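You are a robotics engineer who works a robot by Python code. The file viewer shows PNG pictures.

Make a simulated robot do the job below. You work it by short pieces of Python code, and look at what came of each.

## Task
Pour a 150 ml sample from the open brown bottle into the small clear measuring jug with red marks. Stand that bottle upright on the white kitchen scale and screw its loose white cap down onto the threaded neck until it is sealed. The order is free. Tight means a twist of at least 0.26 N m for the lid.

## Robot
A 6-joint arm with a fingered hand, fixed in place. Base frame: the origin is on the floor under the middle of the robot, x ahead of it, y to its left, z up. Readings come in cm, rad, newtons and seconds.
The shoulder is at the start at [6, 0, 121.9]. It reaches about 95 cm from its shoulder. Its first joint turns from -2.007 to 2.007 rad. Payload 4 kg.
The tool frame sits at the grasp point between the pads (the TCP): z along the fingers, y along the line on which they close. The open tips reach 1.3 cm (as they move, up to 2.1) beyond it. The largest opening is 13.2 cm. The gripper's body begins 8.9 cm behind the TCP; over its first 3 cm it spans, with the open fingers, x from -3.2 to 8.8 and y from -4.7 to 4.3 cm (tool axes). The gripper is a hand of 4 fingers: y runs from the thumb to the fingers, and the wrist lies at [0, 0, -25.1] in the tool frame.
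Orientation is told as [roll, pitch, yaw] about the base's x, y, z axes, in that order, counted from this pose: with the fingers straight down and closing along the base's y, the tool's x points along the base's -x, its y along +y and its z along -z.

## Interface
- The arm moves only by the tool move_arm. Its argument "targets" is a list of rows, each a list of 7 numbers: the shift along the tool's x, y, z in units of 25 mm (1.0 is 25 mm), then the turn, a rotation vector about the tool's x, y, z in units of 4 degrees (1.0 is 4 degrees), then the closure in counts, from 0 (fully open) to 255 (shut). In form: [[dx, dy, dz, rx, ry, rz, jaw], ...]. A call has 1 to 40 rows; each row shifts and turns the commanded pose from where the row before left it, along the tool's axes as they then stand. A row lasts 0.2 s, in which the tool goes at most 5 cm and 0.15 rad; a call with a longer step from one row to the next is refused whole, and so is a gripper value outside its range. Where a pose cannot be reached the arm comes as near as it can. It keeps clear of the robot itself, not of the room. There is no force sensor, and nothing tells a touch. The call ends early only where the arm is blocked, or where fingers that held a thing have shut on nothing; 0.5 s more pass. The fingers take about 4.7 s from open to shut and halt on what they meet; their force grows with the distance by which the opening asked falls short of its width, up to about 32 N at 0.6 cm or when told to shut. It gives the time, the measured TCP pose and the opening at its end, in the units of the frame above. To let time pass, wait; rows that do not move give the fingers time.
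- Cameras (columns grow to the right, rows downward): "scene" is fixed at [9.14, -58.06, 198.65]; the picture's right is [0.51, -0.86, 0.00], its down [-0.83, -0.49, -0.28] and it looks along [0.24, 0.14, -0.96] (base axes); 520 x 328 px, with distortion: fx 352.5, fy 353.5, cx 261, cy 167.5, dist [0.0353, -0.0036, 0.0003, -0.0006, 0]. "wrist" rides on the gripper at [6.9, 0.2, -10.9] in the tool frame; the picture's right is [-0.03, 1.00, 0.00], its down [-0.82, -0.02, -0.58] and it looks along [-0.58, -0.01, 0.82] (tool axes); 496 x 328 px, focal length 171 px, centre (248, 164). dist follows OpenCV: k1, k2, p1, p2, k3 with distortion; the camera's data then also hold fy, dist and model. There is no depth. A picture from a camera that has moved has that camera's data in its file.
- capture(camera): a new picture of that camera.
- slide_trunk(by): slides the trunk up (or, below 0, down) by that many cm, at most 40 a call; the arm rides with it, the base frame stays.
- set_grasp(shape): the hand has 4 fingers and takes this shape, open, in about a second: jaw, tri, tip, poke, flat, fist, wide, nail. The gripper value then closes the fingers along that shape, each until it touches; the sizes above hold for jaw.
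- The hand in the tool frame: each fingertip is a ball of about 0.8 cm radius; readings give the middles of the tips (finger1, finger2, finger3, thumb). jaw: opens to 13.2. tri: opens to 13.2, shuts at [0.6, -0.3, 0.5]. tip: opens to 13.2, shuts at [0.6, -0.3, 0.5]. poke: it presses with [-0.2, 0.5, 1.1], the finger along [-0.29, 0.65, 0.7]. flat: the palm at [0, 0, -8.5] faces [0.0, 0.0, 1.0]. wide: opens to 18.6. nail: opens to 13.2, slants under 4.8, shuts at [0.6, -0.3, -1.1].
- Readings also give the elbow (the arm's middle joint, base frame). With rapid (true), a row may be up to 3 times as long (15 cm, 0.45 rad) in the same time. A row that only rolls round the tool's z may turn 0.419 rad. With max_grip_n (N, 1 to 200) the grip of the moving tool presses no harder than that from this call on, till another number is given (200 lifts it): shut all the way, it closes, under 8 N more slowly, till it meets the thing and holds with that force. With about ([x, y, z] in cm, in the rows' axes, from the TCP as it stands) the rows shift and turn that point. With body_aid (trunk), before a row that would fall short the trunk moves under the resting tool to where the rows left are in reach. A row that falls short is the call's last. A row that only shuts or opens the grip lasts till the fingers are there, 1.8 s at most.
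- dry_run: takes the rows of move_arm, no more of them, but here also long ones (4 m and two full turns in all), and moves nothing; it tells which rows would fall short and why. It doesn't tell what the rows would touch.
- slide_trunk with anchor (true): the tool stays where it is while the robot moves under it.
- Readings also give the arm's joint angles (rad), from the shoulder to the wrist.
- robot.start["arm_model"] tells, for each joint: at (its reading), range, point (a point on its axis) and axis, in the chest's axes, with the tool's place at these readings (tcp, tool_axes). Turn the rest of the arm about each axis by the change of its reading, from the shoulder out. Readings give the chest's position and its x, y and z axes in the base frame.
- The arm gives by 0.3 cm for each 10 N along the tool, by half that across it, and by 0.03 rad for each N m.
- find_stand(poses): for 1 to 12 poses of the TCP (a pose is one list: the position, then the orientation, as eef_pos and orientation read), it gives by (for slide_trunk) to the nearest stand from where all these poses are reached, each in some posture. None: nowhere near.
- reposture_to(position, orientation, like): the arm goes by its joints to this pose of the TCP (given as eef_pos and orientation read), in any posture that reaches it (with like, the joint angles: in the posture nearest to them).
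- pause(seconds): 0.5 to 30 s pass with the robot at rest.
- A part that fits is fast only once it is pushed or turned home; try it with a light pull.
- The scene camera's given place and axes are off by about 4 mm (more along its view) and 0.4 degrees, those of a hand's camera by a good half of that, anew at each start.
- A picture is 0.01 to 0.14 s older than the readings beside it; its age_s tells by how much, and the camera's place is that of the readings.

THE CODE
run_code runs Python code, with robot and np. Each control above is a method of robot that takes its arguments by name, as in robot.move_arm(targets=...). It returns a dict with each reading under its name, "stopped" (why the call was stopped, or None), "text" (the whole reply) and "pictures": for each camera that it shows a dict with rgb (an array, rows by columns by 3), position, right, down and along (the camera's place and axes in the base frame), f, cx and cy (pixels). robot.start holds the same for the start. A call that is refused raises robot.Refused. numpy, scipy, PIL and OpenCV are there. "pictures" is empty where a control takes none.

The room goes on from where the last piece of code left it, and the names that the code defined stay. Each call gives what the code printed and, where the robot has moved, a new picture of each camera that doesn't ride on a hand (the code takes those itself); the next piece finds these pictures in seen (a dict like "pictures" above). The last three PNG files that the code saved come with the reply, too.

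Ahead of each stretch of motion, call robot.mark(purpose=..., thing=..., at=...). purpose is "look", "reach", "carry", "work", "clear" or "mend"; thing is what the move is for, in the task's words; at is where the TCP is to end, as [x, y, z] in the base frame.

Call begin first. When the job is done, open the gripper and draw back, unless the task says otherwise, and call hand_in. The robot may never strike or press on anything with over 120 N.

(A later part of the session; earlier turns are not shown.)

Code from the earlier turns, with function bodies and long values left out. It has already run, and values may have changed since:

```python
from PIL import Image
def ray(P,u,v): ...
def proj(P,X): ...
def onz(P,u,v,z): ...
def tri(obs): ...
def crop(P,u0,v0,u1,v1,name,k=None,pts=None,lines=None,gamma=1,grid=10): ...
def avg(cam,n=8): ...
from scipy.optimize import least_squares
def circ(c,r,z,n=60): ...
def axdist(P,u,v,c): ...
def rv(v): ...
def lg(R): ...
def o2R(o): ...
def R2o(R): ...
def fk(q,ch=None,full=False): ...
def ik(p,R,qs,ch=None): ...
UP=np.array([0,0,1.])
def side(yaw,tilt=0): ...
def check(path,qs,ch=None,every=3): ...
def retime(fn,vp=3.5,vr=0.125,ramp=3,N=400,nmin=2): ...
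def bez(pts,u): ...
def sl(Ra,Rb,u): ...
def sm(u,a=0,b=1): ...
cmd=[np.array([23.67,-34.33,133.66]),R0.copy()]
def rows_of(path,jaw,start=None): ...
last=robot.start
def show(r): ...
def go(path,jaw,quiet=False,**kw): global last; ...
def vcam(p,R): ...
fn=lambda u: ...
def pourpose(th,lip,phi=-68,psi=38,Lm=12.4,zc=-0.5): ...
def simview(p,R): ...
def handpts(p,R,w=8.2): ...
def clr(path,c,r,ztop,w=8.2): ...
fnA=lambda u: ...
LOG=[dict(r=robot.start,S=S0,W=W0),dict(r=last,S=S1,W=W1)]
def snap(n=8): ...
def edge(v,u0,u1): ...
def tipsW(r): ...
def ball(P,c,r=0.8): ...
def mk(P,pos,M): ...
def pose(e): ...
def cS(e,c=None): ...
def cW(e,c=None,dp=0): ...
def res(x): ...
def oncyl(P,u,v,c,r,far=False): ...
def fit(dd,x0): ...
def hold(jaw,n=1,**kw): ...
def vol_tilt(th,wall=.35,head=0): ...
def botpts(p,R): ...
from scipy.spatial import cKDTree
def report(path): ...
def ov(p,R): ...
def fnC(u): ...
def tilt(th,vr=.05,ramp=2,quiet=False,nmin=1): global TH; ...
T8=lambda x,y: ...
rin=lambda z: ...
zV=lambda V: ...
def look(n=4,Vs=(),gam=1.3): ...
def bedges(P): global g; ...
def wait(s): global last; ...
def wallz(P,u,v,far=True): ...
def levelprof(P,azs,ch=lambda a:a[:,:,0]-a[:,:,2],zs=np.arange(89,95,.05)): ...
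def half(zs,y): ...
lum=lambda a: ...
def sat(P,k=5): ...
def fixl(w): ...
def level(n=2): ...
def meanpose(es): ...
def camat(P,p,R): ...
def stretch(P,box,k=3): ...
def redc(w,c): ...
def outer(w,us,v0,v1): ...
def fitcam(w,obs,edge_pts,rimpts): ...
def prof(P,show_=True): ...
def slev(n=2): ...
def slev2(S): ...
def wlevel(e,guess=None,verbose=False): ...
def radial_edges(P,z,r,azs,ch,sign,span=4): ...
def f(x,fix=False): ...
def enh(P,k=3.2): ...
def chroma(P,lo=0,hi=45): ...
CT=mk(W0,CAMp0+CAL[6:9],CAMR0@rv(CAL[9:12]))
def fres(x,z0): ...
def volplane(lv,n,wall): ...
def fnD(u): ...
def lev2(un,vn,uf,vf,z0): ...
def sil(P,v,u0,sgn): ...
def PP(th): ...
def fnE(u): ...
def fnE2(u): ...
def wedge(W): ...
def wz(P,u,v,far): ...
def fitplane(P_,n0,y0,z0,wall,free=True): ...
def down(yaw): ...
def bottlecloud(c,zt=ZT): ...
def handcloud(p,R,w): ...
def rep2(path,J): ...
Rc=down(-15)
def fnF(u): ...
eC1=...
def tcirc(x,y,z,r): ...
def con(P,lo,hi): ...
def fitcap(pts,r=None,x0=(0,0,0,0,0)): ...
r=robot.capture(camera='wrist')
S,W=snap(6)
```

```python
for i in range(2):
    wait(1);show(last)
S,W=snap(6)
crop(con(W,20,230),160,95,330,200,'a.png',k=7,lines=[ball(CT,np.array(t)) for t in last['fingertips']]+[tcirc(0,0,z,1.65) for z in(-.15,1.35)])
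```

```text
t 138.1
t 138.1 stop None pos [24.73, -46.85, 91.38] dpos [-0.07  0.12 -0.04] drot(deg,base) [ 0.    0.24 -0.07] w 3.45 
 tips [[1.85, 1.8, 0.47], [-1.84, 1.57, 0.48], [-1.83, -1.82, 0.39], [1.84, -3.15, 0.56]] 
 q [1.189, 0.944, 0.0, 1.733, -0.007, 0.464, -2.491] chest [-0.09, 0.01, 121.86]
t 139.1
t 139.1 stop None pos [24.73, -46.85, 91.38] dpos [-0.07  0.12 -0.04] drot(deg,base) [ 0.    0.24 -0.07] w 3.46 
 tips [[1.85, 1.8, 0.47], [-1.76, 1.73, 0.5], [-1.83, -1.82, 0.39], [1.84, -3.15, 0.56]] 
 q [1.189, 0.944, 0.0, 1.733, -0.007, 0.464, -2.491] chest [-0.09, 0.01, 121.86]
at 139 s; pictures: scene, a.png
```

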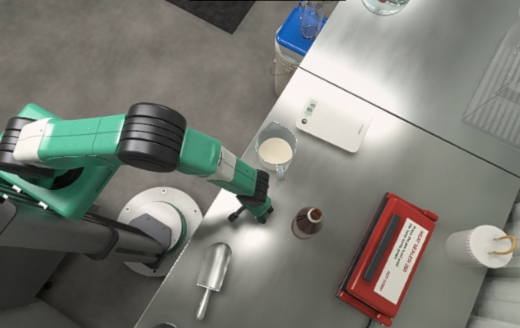

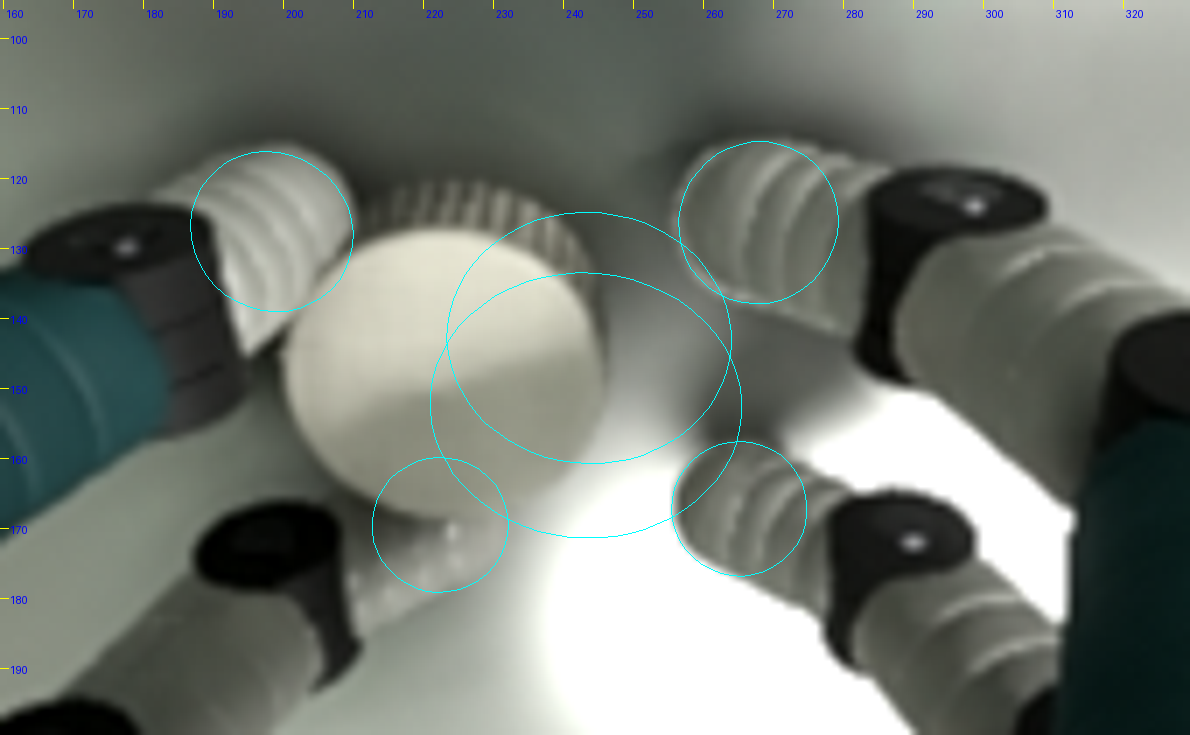

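```python
pa=cmd[0].copy();pb=pa+Rc[:,1]*4.6+UP*.25
n=9;path=[(pa+(pb-pa)*np.array([(i+1)/n,(i+1)/n,min(1,(i+1)/2)]),Rc) for i in range(n)]
go(path+[path[-1]],np.r_[np.linspace(140,0,n+1)[1:].round(),0])
S,W=snap(6)
crop(W,90,80,400,230,'a.png',k=4,lines=[ball(CT,np.array(t)) for t in last['fingertips']])
```

```text
t 141.4 stop None pos [26.0, -42.49, 91.6] dpos [ 0.01  0.04 -0.07] drot(deg,base) [ 0.    0.24 -0.07] w 13.13 
 tips [[1.77, 7.39, 0.51], [-1.89, 7.43, 0.55], [-1.8, -7.38, 0.52], [1.9, -7.35, 0.47]] 
 q [1.131, 0.894, 0.0, 1.883, -0.009, 0.365, -2.429] chest [-0.09, 0.01, 121.86]
at 141 s; pictures: scene, a.png
```

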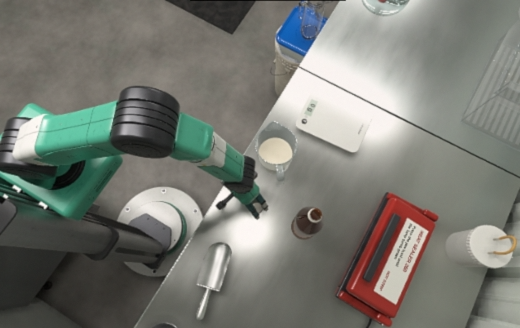

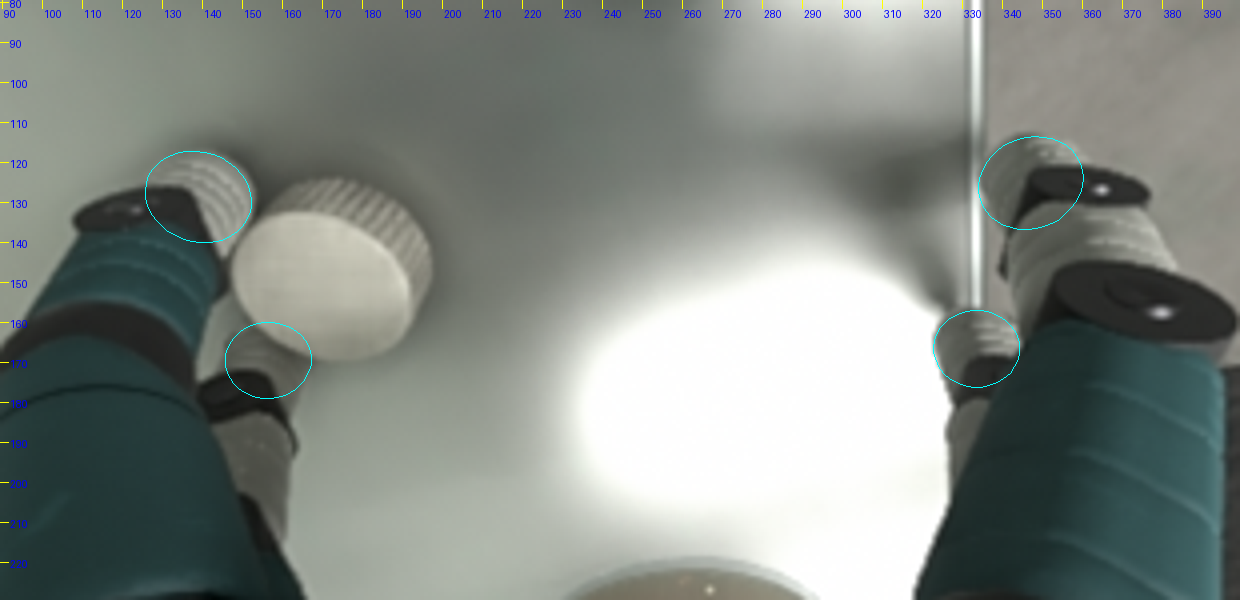

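```python
P4=[(90+x/4-.5,80+y/4-.5) for x,y in[(232,270),(245,233),(275,214),(310,212),(360,230),(395,263),(411,305),(400,342),(360,361),(320,358),(270,333),(242,302)]]
c4=fitcap(P4,1.64,(0,-5.7,0,0,0));print(c4);p,R=pose(LOG[-1]);print(onz(cW(LOG[-1]),*proj(CT,c4[0])[0],91.45))
cC=onz(cW(LOG[-1]),*proj(CT,c4[0])[0],91.45)[:2]
last=robot.set_grasp(shape='tri');show(last)
pa=cmd[0].copy();pb=np.array([*cC,91.9])-Rc[:,0]*.3
n=8;path=[(pa+(pb-pa)*(i+1)/n,Rc) for i in range(n)]
J=np.r_[np.linspace(0,140,n).round(),140];rep2(path,J[:-1])
go(path+[path[-1]],J)
S,W=snap(6)
crop(W,140,90,350,210,'a.png',k=6,lines=[ball(CT,np.array(t)) for t in last['fingertips']])
```

```text
(array([ 0.18, -5.45, -0.04]), array([-2.2,  0. ]), np.float64(0.01))
[ 24.48144318 -47.82152064  91.45      ]
t 142.3 stop None pos [25.98, -42.49, 91.6] dpos [-0.01  0.04 -0.07] drot(deg,base) [ 0.    0.24 -0.07] w 13.13 
 tips [[1.77, 7.39, 0.51], [-1.89, 7.43, 0.55], [-1.8, -7.38, 0.52], [1.9, -7.35, 0.47]] 
 q [1.131, 0.894, 0.0, 1.883, -0.009, 0.367, -2.429] chest [-0.09, 0.01, 121.86]
bottle [7.3, 7.2, 6.7, 6.1, 5.6, 5.0, 4.4, 3.8]
jug [3.6, 3.5, 3.5, 3.6, 3.8, 3.6, 3.4, 3.3]
table [0.1, 0.1, 0.2, 0.2, 0.2, 0.2, 0.3, 0.3]
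t 144.6 stop None pos [24.66, -47.88, 91.86] dpos [-0.11  0.02 -0.04] drot(deg,base) [ 0.    0.24 -0.07] w 4.61 
 tips [[1.82, 2.59, 0.35], [-1.8, 2.72, 0.41], [-1.78, -2.59, 0.46], [1.74, -3.19, 0.45]] 
 q [1.196, 0.949, 0.0, 1.695, -0.007, 0.497, -2.498] chest [-0.09, 0.01, 121.86]
at 145 s; pictures: scene, a.png
```

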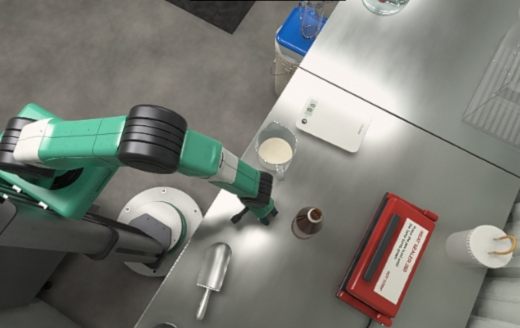

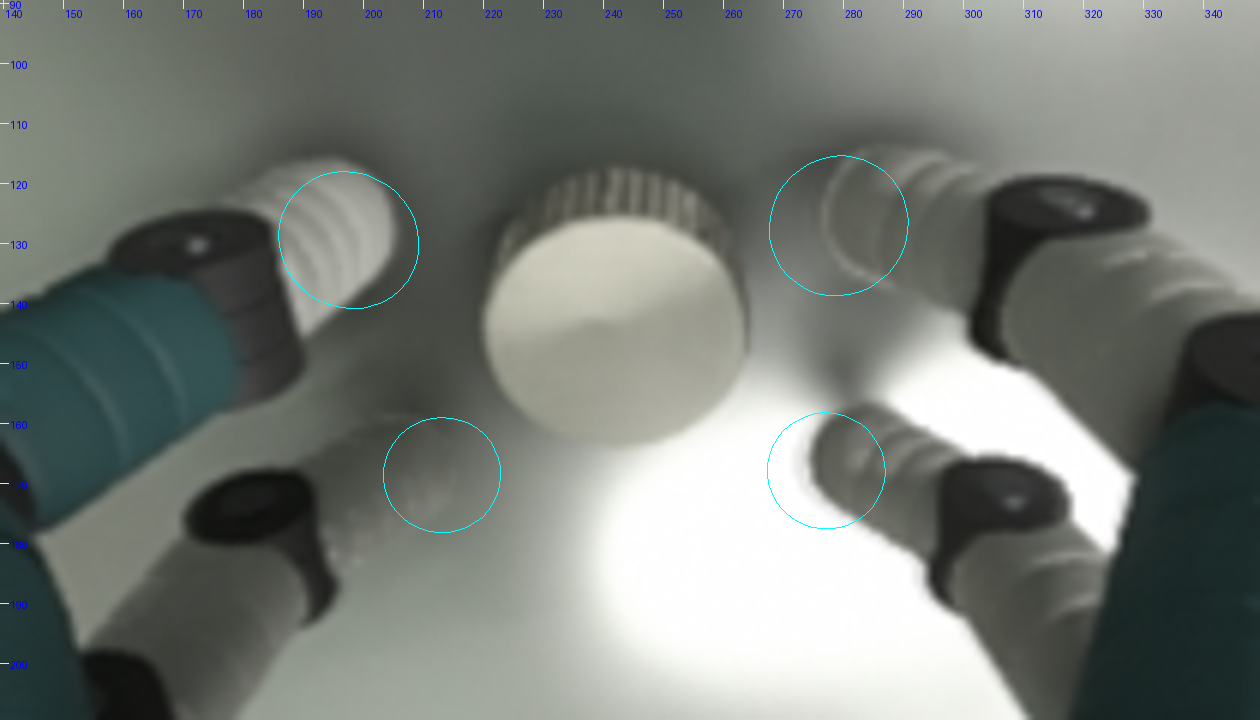

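```python
P5=[(140+x/6-.5,90+y/6-.5) for x,y in[(484,325),(497,275),(540,235),(615,216),(680,230),(725,268),(745,330),(730,388),(685,432),(620,448),(550,433),(500,382)]]
c5=fitcap(P5,1.64);print(c5)
cC=onz(cW(LOG[-1]),*proj(CT,c5[0])[0],91.45)[:2];p,R=pose(LOG[-1]);print(cC,p,R.T@(np.array([*cC,91.45])-p))
pk=np.array([*(cC+.5*(cmd[0]-p)[:2]),91.42]);pa=cmd[0].copy()
robot.mark(purpose='reach',thing='loose white cap',at=[float(x) for x in pk])
go([((pa+pk)/2,Rc),(pk,Rc),(pk,Rc)],[160,180,180])
S,W=snap(6)
crop(W,185,95,305,190,'a.png',k=9,lines=[ball(CT,np.array(t)) for t in last['fingertips']]+[tcirc(0,0,z,1.64) for z in(-.05,1.45)])
```

```text
(array([ 0.38, -0.09,  0.35]), array([ 0.3, -2.1]), np.float64(0.014))
[ 24.32354687 -47.8695095 ] [ 24.68955212 -47.8716509   91.84751629] [ 0.35214718 -0.09273977  0.3992184 ]
t 145.9 stop None pos [24.44, -47.9, 91.45] dpos [ 0.08 -0.02  0.03] drot(deg,base) [-0.03  0.13 -0.07] w 3.74 
 tips [[1.78, 2.65, 0.52], [-1.82, 2.64, 0.52], [-1.82, -2.71, 0.4], [1.8, -2.69, 0.47]] 
 q [1.203, 0.955, 0.0, 1.7, -0.005, 0.487, -2.505] chest [-0.1, 0.02, 121.86]
at 146 s; pictures: scene, a.png
```

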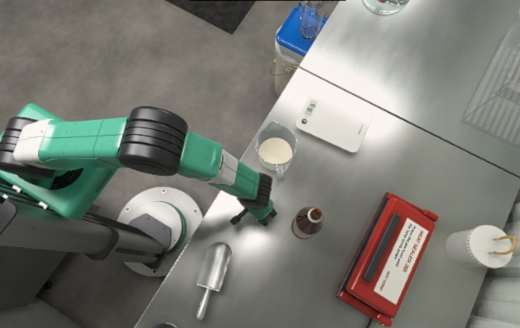

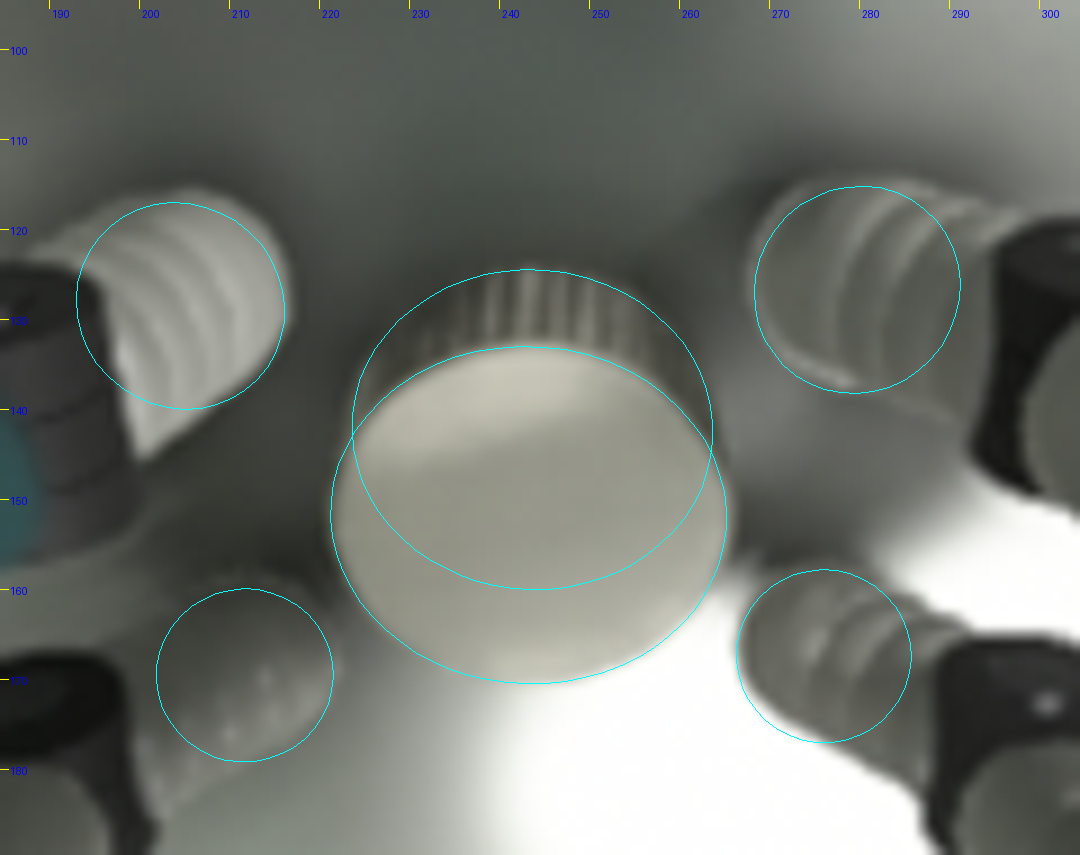

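```python
hold(255,2,max_grip_n=4)
S,W=snap(8)
crop(con(W,50,220),208,118,280,184,'a.png',k=15,lines=[tcirc(0,0,z,1.64) for z in(-.05,1.45)])
```

```text
t 147.6 stop None pos [24.44, -47.89, 91.41] dpos [ 0.08 -0.01 -0.01] drot(deg,base) [-0.03  0.13 -0.07] w 1.06 
 tips [[1.82, 1.34, 0.5], [-1.75, 1.38, 0.49], [-1.82, -1.27, 0.48], [1.94, -1.08, 0.46]] 
 q [1.203, 0.956, 0.0, 1.7, -0.005, 0.485, -2.506] chest [-0.1, 0.02, 121.85]
at 148 s; pictures: scene, a.png
```

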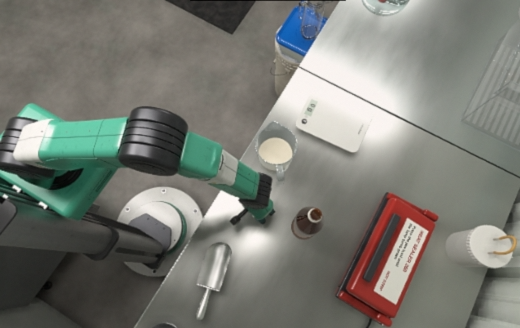

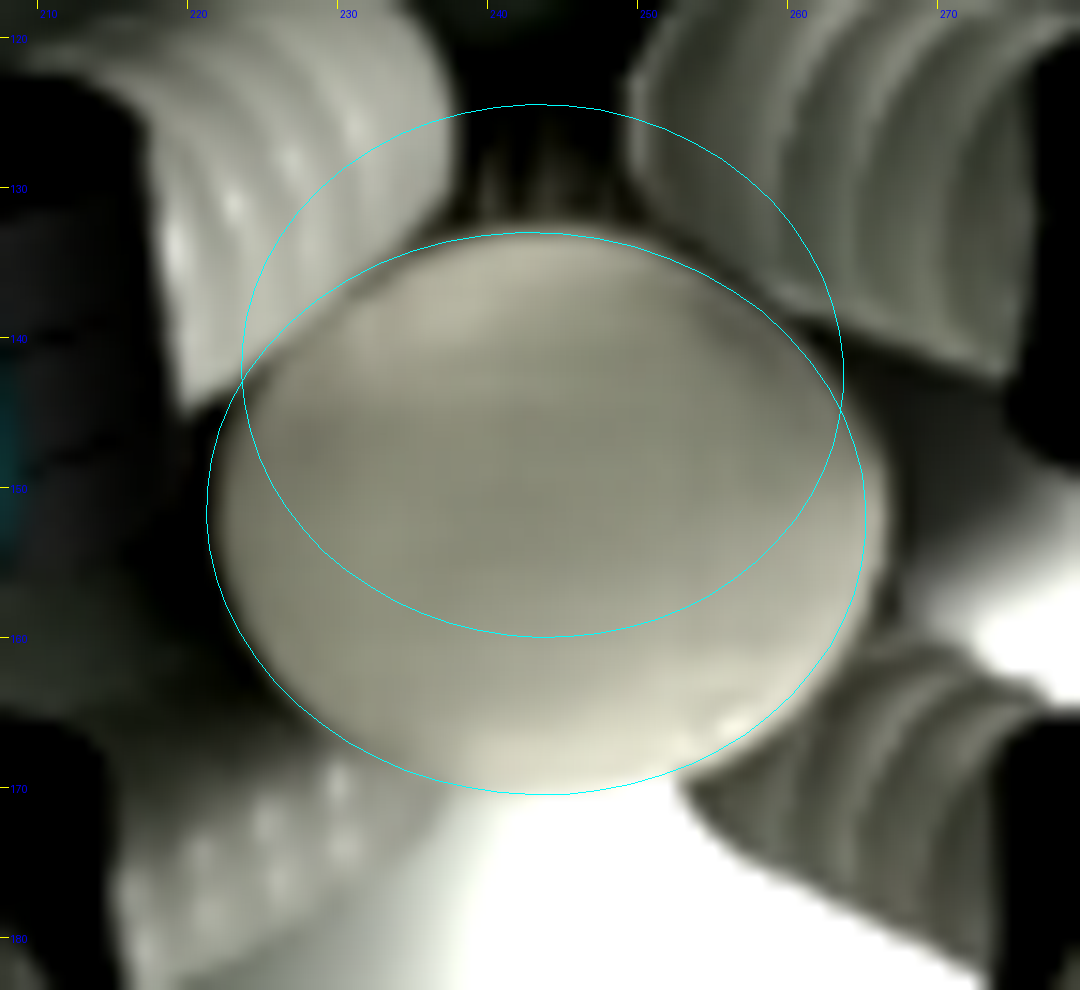

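```python
print(onz(cS(eC1),315.6,213.5,115.75),onz(cS(eC1),314.4,214.9,114.1))
cB2=onz(cS(eC1),314.4,214.9,114.1)[:2];BT=cKDTree(bottlecloud(cB2))
Y0=4.;pa=cmd[0].copy();pb=np.array([cB2[0]+3.0,cB2[1]+2.0,120.6])
path=retime(lambda u:(bez([pa,pa+UP*16,[25,-49,121],[28,-55,121.5],pb],u),down(-15+(Y0+15)*sm(u,.2,1))),vp=3,vr=.1)
rep2(path,235);check(path,last['joint angles'],every=5)
robot.mark(purpose='carry',thing='white cap, onto the bottle neck',at=[*map(float,cB2),116.2])
go(path,255)
S,W=snap(10);eM1=LOG[-1];w=cW(eM1)
crop(w,170,50,310,185,'a.png',k=7,lines=[proj(w,circ(cB2,1.7,114.1)),proj(w,circ(cB2,1.34,115.75)),tcirc(.05,.1,-.05,1.64)])
```

```text
[ 26.75615991 -62.86131572 115.75      ] [ 26.66391121 -62.86823042 114.1       ]
bottle [4.8, 4.8, 4.8, 4.7, 4.6, 5.1, 5.7, 5.8, 5.4, 5.8, 6.3, 6.2, 4.8, 3.8, 3.4, 3.4]
jug [3.8, 3.7, 4.2, 4.4, 4.3, 4.1, 4.9, 6.6, 8.7, 11.0, 13.2, 15.1, 16.3, 17.0, 17.4, 17.6]
table [0.5, 2.1, 4.6, 7.4, 10.2, 13.0, 15.8, 18.5, 21.2, 23.8, 26.2, 28.1, 29.1, 29.2, 29.1, 29.0]
0 [ 24.4 -47.9  92.1] [ 1.2   0.94  1.7  -0.    0.5  -2.51] err0.00 marg0.49 dq0.01 wr [ 24. -48. 117.] el [ 18. -31. 142.]
5 [ 24.6 -48.4 104.6] [ 1.2   0.72  1.66 -0.    0.76 -2.51] err0.00 marg0.49 dq0.07 wr [ 25. -48. 130.] el [ 16. -27. 149.]
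10 [ 26.4 -52.  117.8] [ 1.2   0.65  1.3  -0.    1.19 -2.66] err0.00 marg0.34 dq0.12 wr [ 26. -52. 143.] el [ 16. -25. 151.]
15 [ 29.7 -60.9 120.6] [ 1.2   1.13  0.22 -0.    1.79 -2.84] err0.08 marg0.16 dq0.23 wr [ 30. -61. 146.] el [ 19. -34. 135.]
t 151.3 stop None pos [29.53, -60.64, 120.8] dpos [-0.13  0.23  0.2 ] drot(deg,base) [-0.06  0.11 -0.16] w 1.06 
 tips [[1.82, 1.34, 0.5], [-1.75, 1.38, 0.49], [-1.82, -1.27, 0.48], [1.94, -1.08, 0.46]] 
 q [1.199, 1.131, 0.0, 0.199, -0.003, 1.813, -2.836] chest [-0.1, 0.03, 121.83]
at 151 s; pictures: scene, a.png
```

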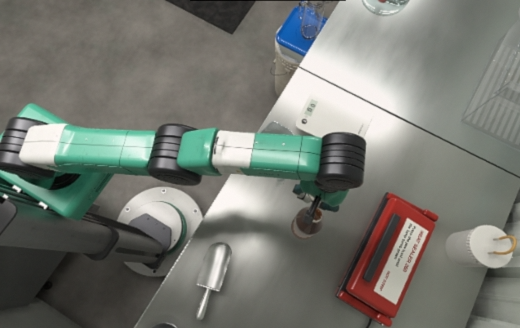

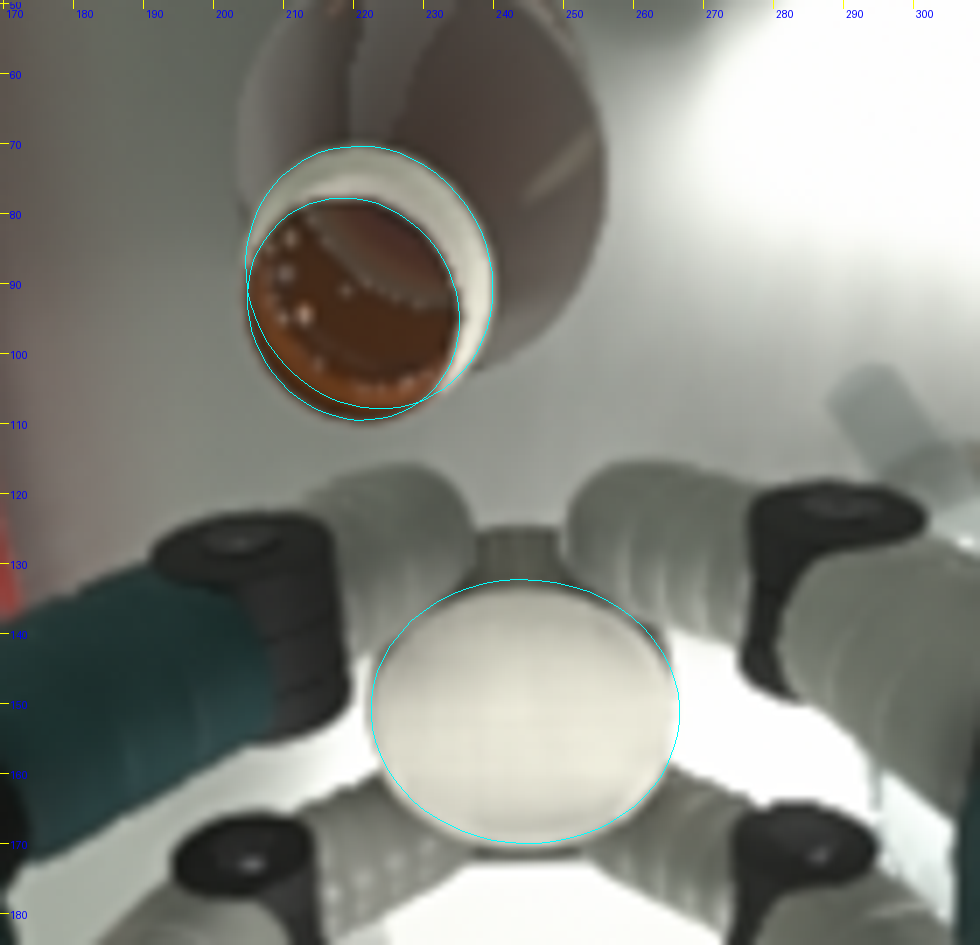

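```python
crop(w,195,62,249,116,'a.png',k=18,gamma=.8)
crop(con(w,50,250),208,118,280,184,'b.png',k=15)
```

```text
at 151 s; pictures: a.png, b.png
```

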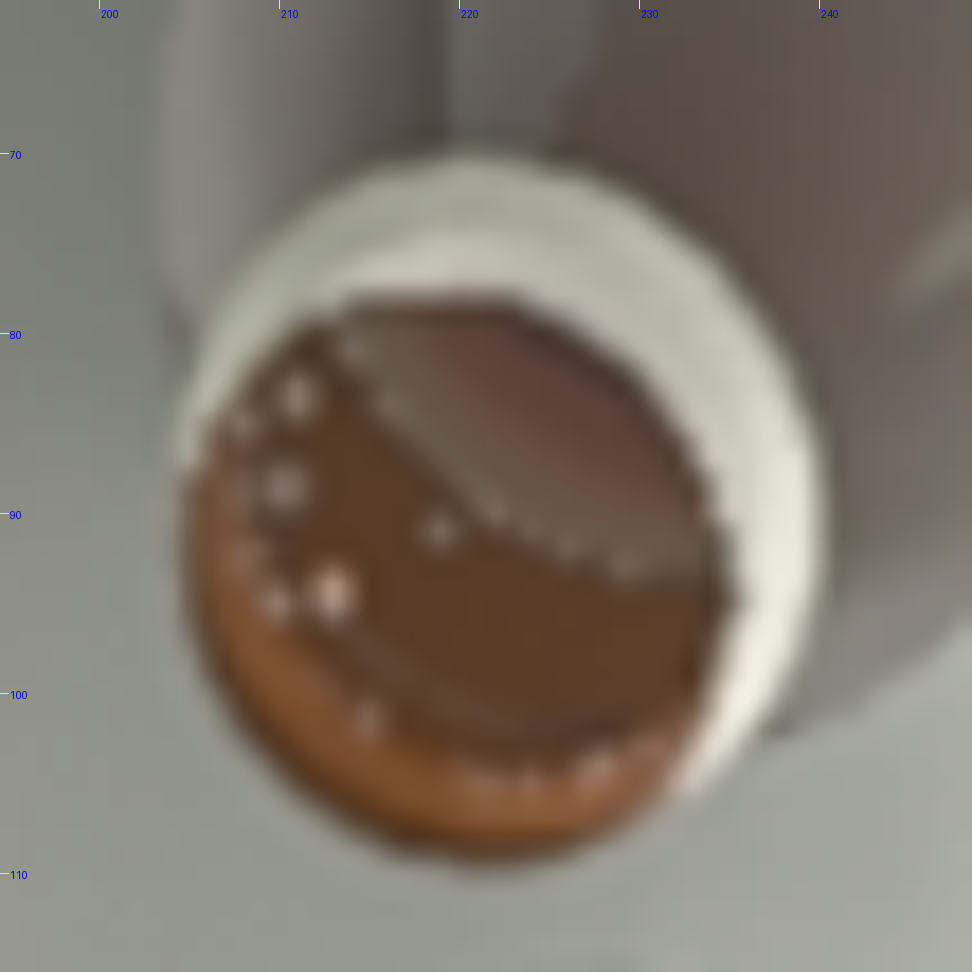

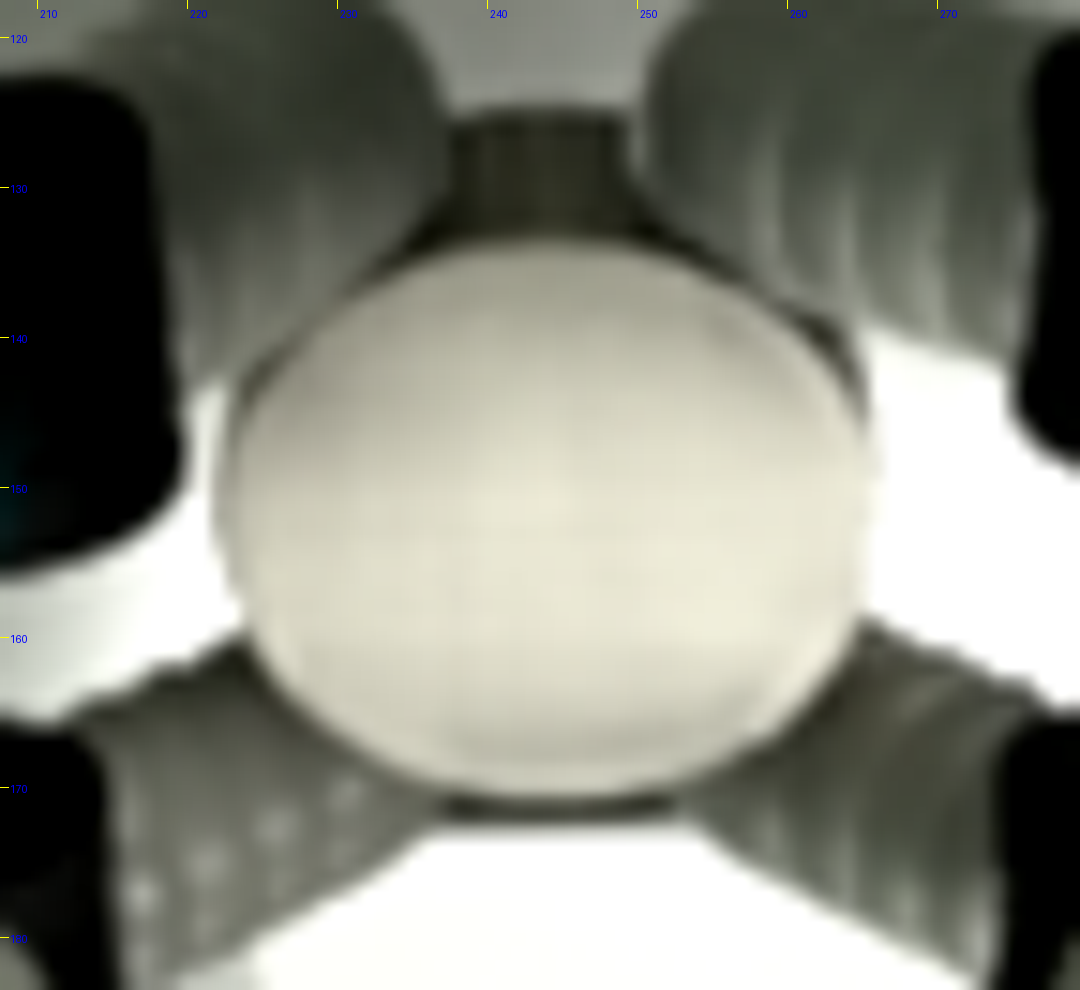

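```python
T18=lambda L:[(195+x/18-.5,62+y/18-.5) for x,y in L]
ringp=T18([(480,155),(580,173),(680,228),(760,310),(812,420),(826,520),(812,640),(370,177),(280,240)])
topp=T18([(181,520),(184,610),(215,710),(290,800),(390,858),(490,874),(590,855),(655,815)])
basep=T18([(440,292),(520,300),(620,355),(690,440),(728,530)])
def f(x):
    o=[np.linalg.norm(onz(w,u,v,x[3])[:2]-x[:2])-1.70 for u,v in ringp]+[np.linalg.norm(onz(w,u,v,x[2])[:2]-x[:2])-1.345 for u,v in topp]+[np.linalg.norm(onz(w,u,v,x[3]+.15)[:2]-x[:2])-1.345 for u,v in basep]
    return np.r_[np.array(o)/.03,(x[3]-114.1)/.1]
s=least_squares(f,[*cB2,116,114.1]);print(s.x.round(2),s.fun.round(1));neck=s.x.copy()
P6=[(208+x/15-.5,118+y/15-.5) for x,y in[(545,238),(680,258),(780,322),(850,405),(876,500),(860,620),(790,718),(680,780),(550,797),(420,778),(310,718),(245,630),(215,510),(250,400),(330,312),(430,256)]]
print(fitcap(P6,1.64));print(pose(eM1)[0],last['eef_pos'],fk(np.array(last['joint angles']))[0])
robot.mark(purpose='carry',thing='white cap, onto the bottle neck',at=[*map(float,neck[:2]),116.4])
last=robot.slide_trunk(by=6,anchor=True);print(last['text']);show(last);CH=np.array([0,0,last['chest position'][2]+.04])
S,W=snap(6);w=cW(LOG[-1]);eM2=LOG[-1]
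crop(w,190,55,260,125,'a.png',k=12,lines=[proj(w,circ(neck[:2],1.7,neck[3])),proj(w,circ(neck[:2],1.345,neck[2]))])
```

```text
[ 26.7  -62.87 115.84 114.42] [ 3.3  3.7  3.8  4.   3.2  2.1  1.5  2.1  0.3  0.7  0.3  0.6 -0.2 -0.6
 -0.7  0.1  0.7 -4.4 -5.  -5.6 -5.1 -3.1  3.2]
(array([ 0.01,  0.07, -0.12]), array([0.8, 0.4]), np.float64(0.013))
[ 29.54628619 -60.60238907 120.78383661] [29.53, -60.64, 120.8] [ 29.57777317 -60.65610428 120.7741636 ]
time: 152.3
eef_pos: [29.67, -60.85, 120.81]
orientation: [-0.001, 0.002, 0.067]
width: 1.06
shape: tri
fingertips: [[1.82, 1.34, 0.5], [-1.75, 1.38, 0.49], [-1.82, -1.27, 0.48], [1.94, -1.08, 0.46]]
joint angles: [1.197, 1.218, 0.0, 0.042, -0.002, 1.883, -2.836]
elbow: [20.08, -35.21, 133.01]
out of reach, approached as far as the arm can: row 1
trunk travel left (down, up): [-94.0, 5.0]
chest position: [0.1, 0.05, 123.17]
chest axes: [[1.0, 0.0, 0.0], [0.0, 1.0, 0.0], [0.0, 0.0, 1.0]]
t 152.3 stop None pos [29.67, -60.85, 120.81] dpos [0.01 0.02 0.21] drot(deg,base) [-0.06  0.11 -0.16] w 1.06 
 tips [[1.82, 1.34, 0.5], [-1.75, 1.38, 0.49], [-1.82, -1.27, 0.48], [1.94, -1.08, 0.46]] 
 q [1.197, 1.218, 0.0, 0.042, -0.002, 1.883, -2.836] chest [0.1, 0.05, 123.17]
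at 152 s; pictures: scene, a.png
```

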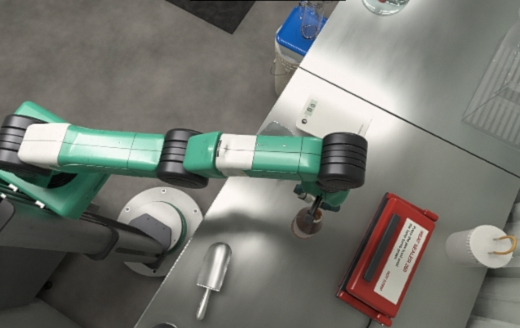

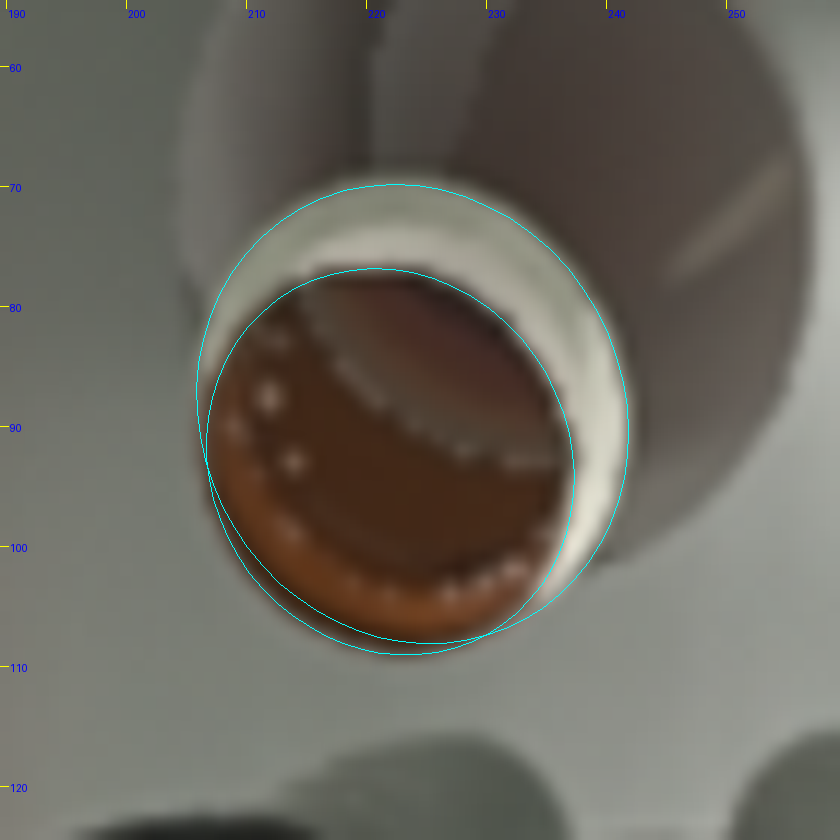

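```python
w1_=cW(eM1)
def f(x):
    o=[np.linalg.norm(onz(w1_,u,v,x[3])[:2]-x[:2])-x[5] for u,v in ringp]+[np.linalg.norm(onz(w1_,u,v,x[2])[:2]-x[:2])-x[4] for u,v in topp+basep]
    return np.r_[np.array(o)/.03,(x[3]-114.1)/.15,(x[2]-115.75)/.15,(x[4]-1.36)/.03,(x[5]-1.72)/.04]
s=least_squares(f,[*cB2,116,114.1,1.35,1.7]);print(s.x.round(2),s.fun.round(1));neck=s.x.copy()
last=robot.slide_trunk(by=4.8);print(last['text']);CH=np.array([0,0,last['chest position'][2]+.04])
ph=np.array([neck[0]+2.2,neck[1],120.6]);Rh=down(Y0)
ql,e=ik(ph,Rh,[1.2,1.0,0,.8,0,1.4,-2.85]);print(ql.round(3),e)
qa=np.array(last['joint angles']);print([fk(qa+(ql-qa)*u)[0].round(1).tolist() for u in np.linspace(0,1,6)])
last=robot.reposture_to(position=[float(x) for x in ph],orientation=[float(x) for x in R2o(Rh)],like=[float(x) for x in ql]);cmd[0],cmd[1]=ph.copy(),Rh.copy();show(last)
S,W=snap(8);w=cW(LOG[-1]);eM3=LOG[-1]
crop(w,205,65,285,180,'a.png',k=9,lines=[proj(w,circ(neck[:2],neck[5],neck[3])),proj(w,circ(neck[:2],neck[4],neck[2])),tcirc(.01,.07,-.1,1.64)])
```

```text
[ 26.67 -62.85 115.82 114.08   1.37   1.73] [ 0.  -0.  -0.   0.3  0.2 -0.1  0.7 -0.2 -0.8  0.3  0.2  0.8  0.2 -0.3
 -0.6 -0.2  0.1 -0.3  0.5  0.4 -0.2 -0.5 -0.2  0.5  0.5  0.1]
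time: 153.6
eef_pos: [29.63, -60.77, 125.47]
orientation: [0.0, 0.002, 0.067]
width: 1.06
shape: tri
fingertips: [[1.82, 1.34, 0.5], [-1.75, 1.38, 0.49], [-1.82, -1.27, 0.48], [1.94, -1.08, 0.46]]
joint angles: [1.199, 1.22, 0.0, 0.037, -0.002, 1.887, -2.836]
elbow: [20.04, -35.16, 137.67]
trunk travel left (down, up): [-98.8, 0.2]
chest position: [-0.06, 0.09, 128.03]
chest axes: [[1.0, 0.0, 0.0], [0.0, 1.0, -0.0002], [0.0, 0.0002, 1.0]]
[ 1.222  1.146  0.     0.383 -0.     1.613 -2.862] 3.422160545152616e-14
[[29.7, -60.8, 125.6], [29.6, -61.4, 124.7], [29.4, -61.9, 123.7], [29.3, -62.3, 122.7], [29.1, -62.6, 121.7], [28.9, -62.8, 120.6]]
t 154.9 stop None pos [28.82, -62.81, 120.54] dpos [-0.05  0.04 -0.06] drot(deg,base) [-0.06  0.05 -0.16] w 1.06 
 tips [[1.82, 1.34, 0.5], [-1.75, 1.38, 0.49], [-1.82, -1.27, 0.48], [1.94, -1.08, 0.46]] 
 q [1.222, 1.15, 0.0, 0.375, -0.002, 1.62, -2.859] chest [-0.06, 0.01, 128.14]
at 155 s; pictures: scene, a.png
```

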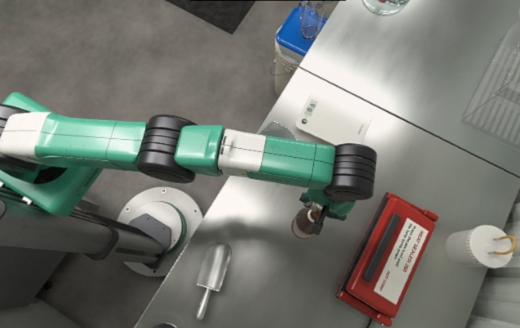

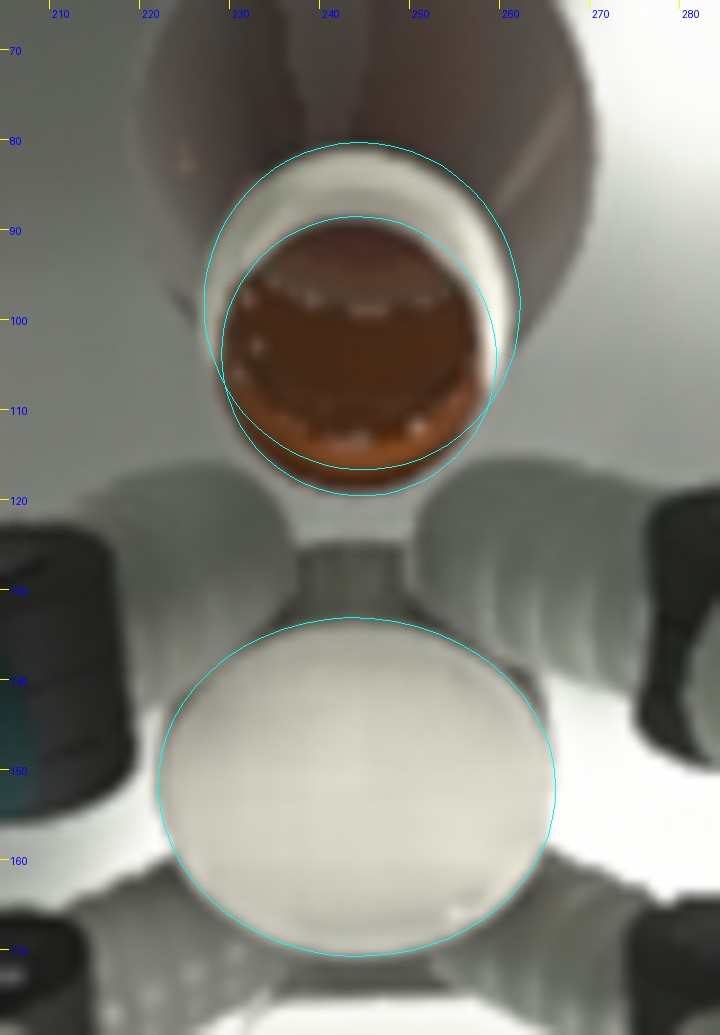

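```python
cN=np.array([26.68,-62.90]);capoff=np.array([.01,.07,0])
def CP(z,yaw):
    R=down(yaw);return np.array([*cN,z])-R@capoff,R
pa=cmd[0].copy();pb=CP(117.6,Y0)[0]
path=retime(lambda u:(bez([pa,pb+UP*2,pb],u),Rh),vp=1.2);check(path,last['joint angles'],every=2)
go(path,255)
def neckview(name='a.png',n=6):
    S,W=snap(n);w=cW(LOG[-1])
    L=[proj(w,circ(cN,1.72,114.08)),proj(w,circ(cN,1.36,115.8)),proj(w,circ(cN,3.69,105)),tcirc(.01,.07,-.1,1.64)]
    Image.fromarray(np.hstack([np.array(crop(w,205,70,285,180,'t.jpg',k=9,lines=l,gamma=.8)) for l in(None,L)])).save(name)
neckview()
```

```text
0 [ 28.6 -62.9 120.5] [ 1.23  1.13  0.41 -0.    1.59 -2.87] err0.00 marg0.14 dq0.04 wr [ 29. -63. 146.] el [ 18. -35. 141.]
2 [ 27.3 -62.9 119.4] [ 1.24  1.09  0.55 -0.    1.5  -2.88] err0.00 marg0.12 dq0.07 wr [ 27. -63. 145.] el [ 18. -34. 143.]
4 [ 26.7 -63.  117.9] [ 1.25  1.07  0.63 -0.    1.43 -2.89] err0.00 marg0.11 dq0.03 wr [ 27. -63. 143.] el [ 17. -34. 143.]
5 [ 26.7 -63.  117.6] [ 1.25  1.07  0.64 -0.    1.43 -2.89] err0.00 marg0.11 dq0.01 wr [ 27. -63. 143.] el [ 17. -34. 143.]
t 156.4 stop None pos [26.63, -62.86, 117.59] dpos [-0.06  0.11 -0.01] drot(deg,base) [-0.01  0.11 -0.16] w 1.06 
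 tips [[1.82, 1.34, 0.5], [-1.75, 1.38, 0.49], [-1.82, -1.27, 0.48], [1.94, -1.08, 0.46]] 
 q [1.253, 1.066, 0.0, 0.654, -0.002, 1.422, -2.889] chest [-0.04, -0.03, 128.14]
at 156 s; pictures: scene, a.png
```

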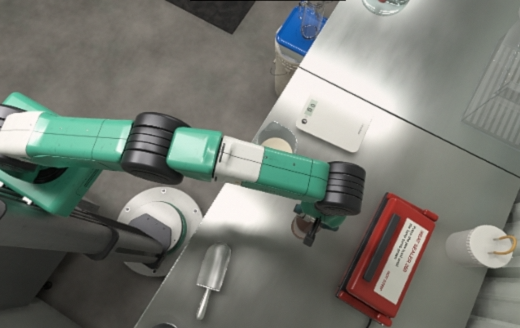

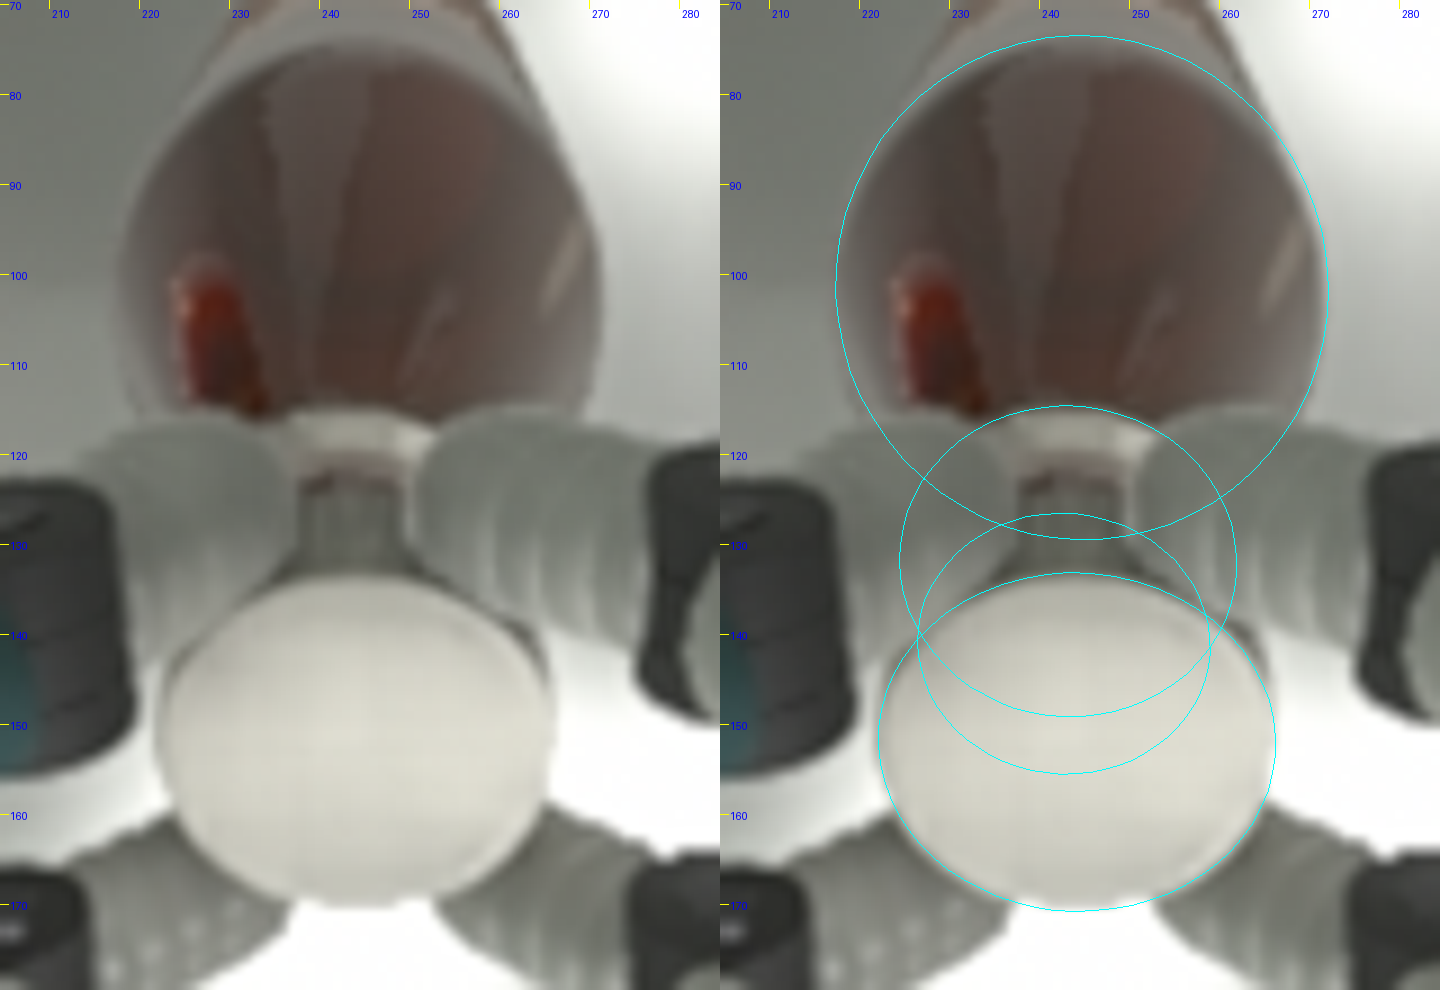

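```python
cor=np.array([.04,-.06,0])
def CPc(z,yaw):
    p,R=CP(z,yaw);return p+cor,R
go([CPc(z,Y0) for z in(117.3,117.0,116.7,116.5)],255)
neckview()
```

```text
t 157.7 stop None pos [26.65, -62.89, 116.49] dpos [-0.08  0.14 -0.01] drot(deg,base) [-0.01  0.11 -0.16] w 1.0 
 tips [[1.82, 1.34, 0.5], [-1.75, 1.38, 0.49], [-1.82, -1.27, 0.48], [1.79, -1.22, 0.43]] 
 q [1.253, 1.073, 0.0, 0.679, -0.003, 1.391, -2.889] chest [-0.04, -0.03, 128.14]
at 158 s; pictures: scene, a.png
```

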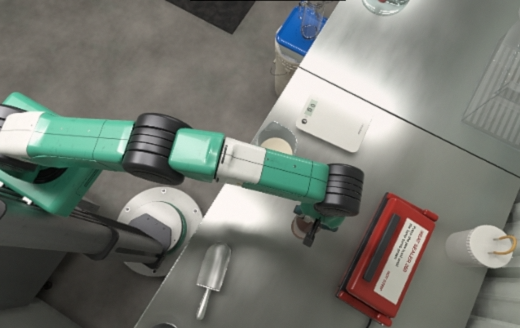

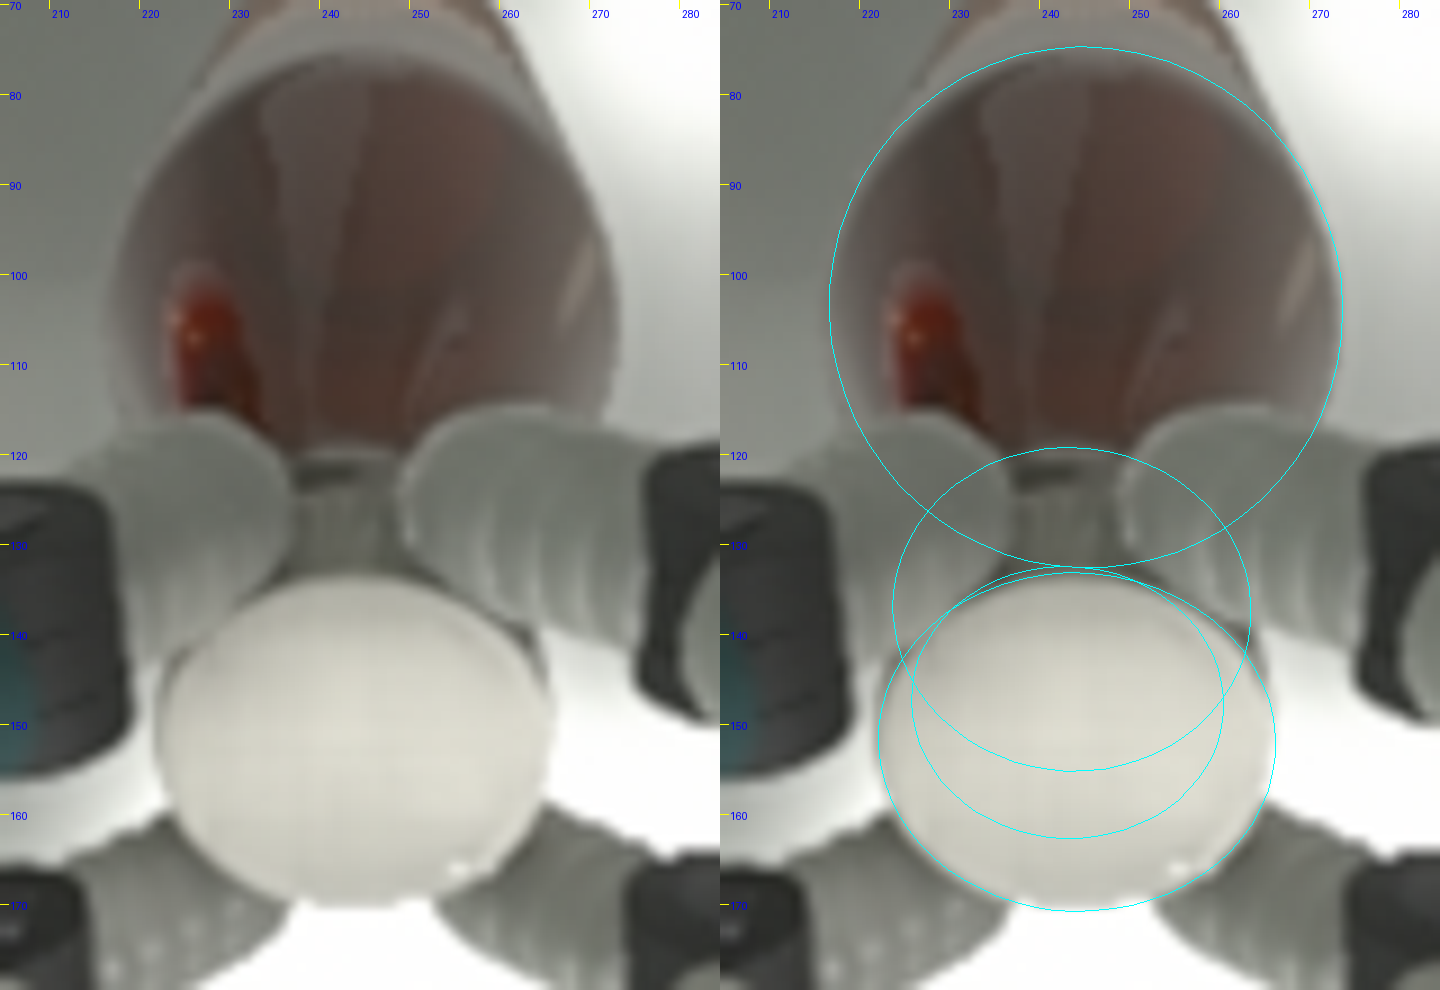

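```python
go([CPc(z,Y0) for z in(116.3,116.05)],255)
neckview()
```

```text
t 158.6 stop None pos [26.72, -62.97, 116.33] dpos [-0.01  0.06  0.28] drot(deg,base) [-0.18  0.1  -0.16] w 1.09 
 tips [[1.82, 1.34, 0.5], [-1.75, 1.38, 0.49], [-1.82, -1.27, 0.48], [1.79, -1.22, 0.43]] 
 q [1.251, 1.075, 0.0, 0.684, -0.003, 1.381, -2.887] chest [-0.06, -0.01, 128.15]
at 159 s; pictures: scene, a.png
```

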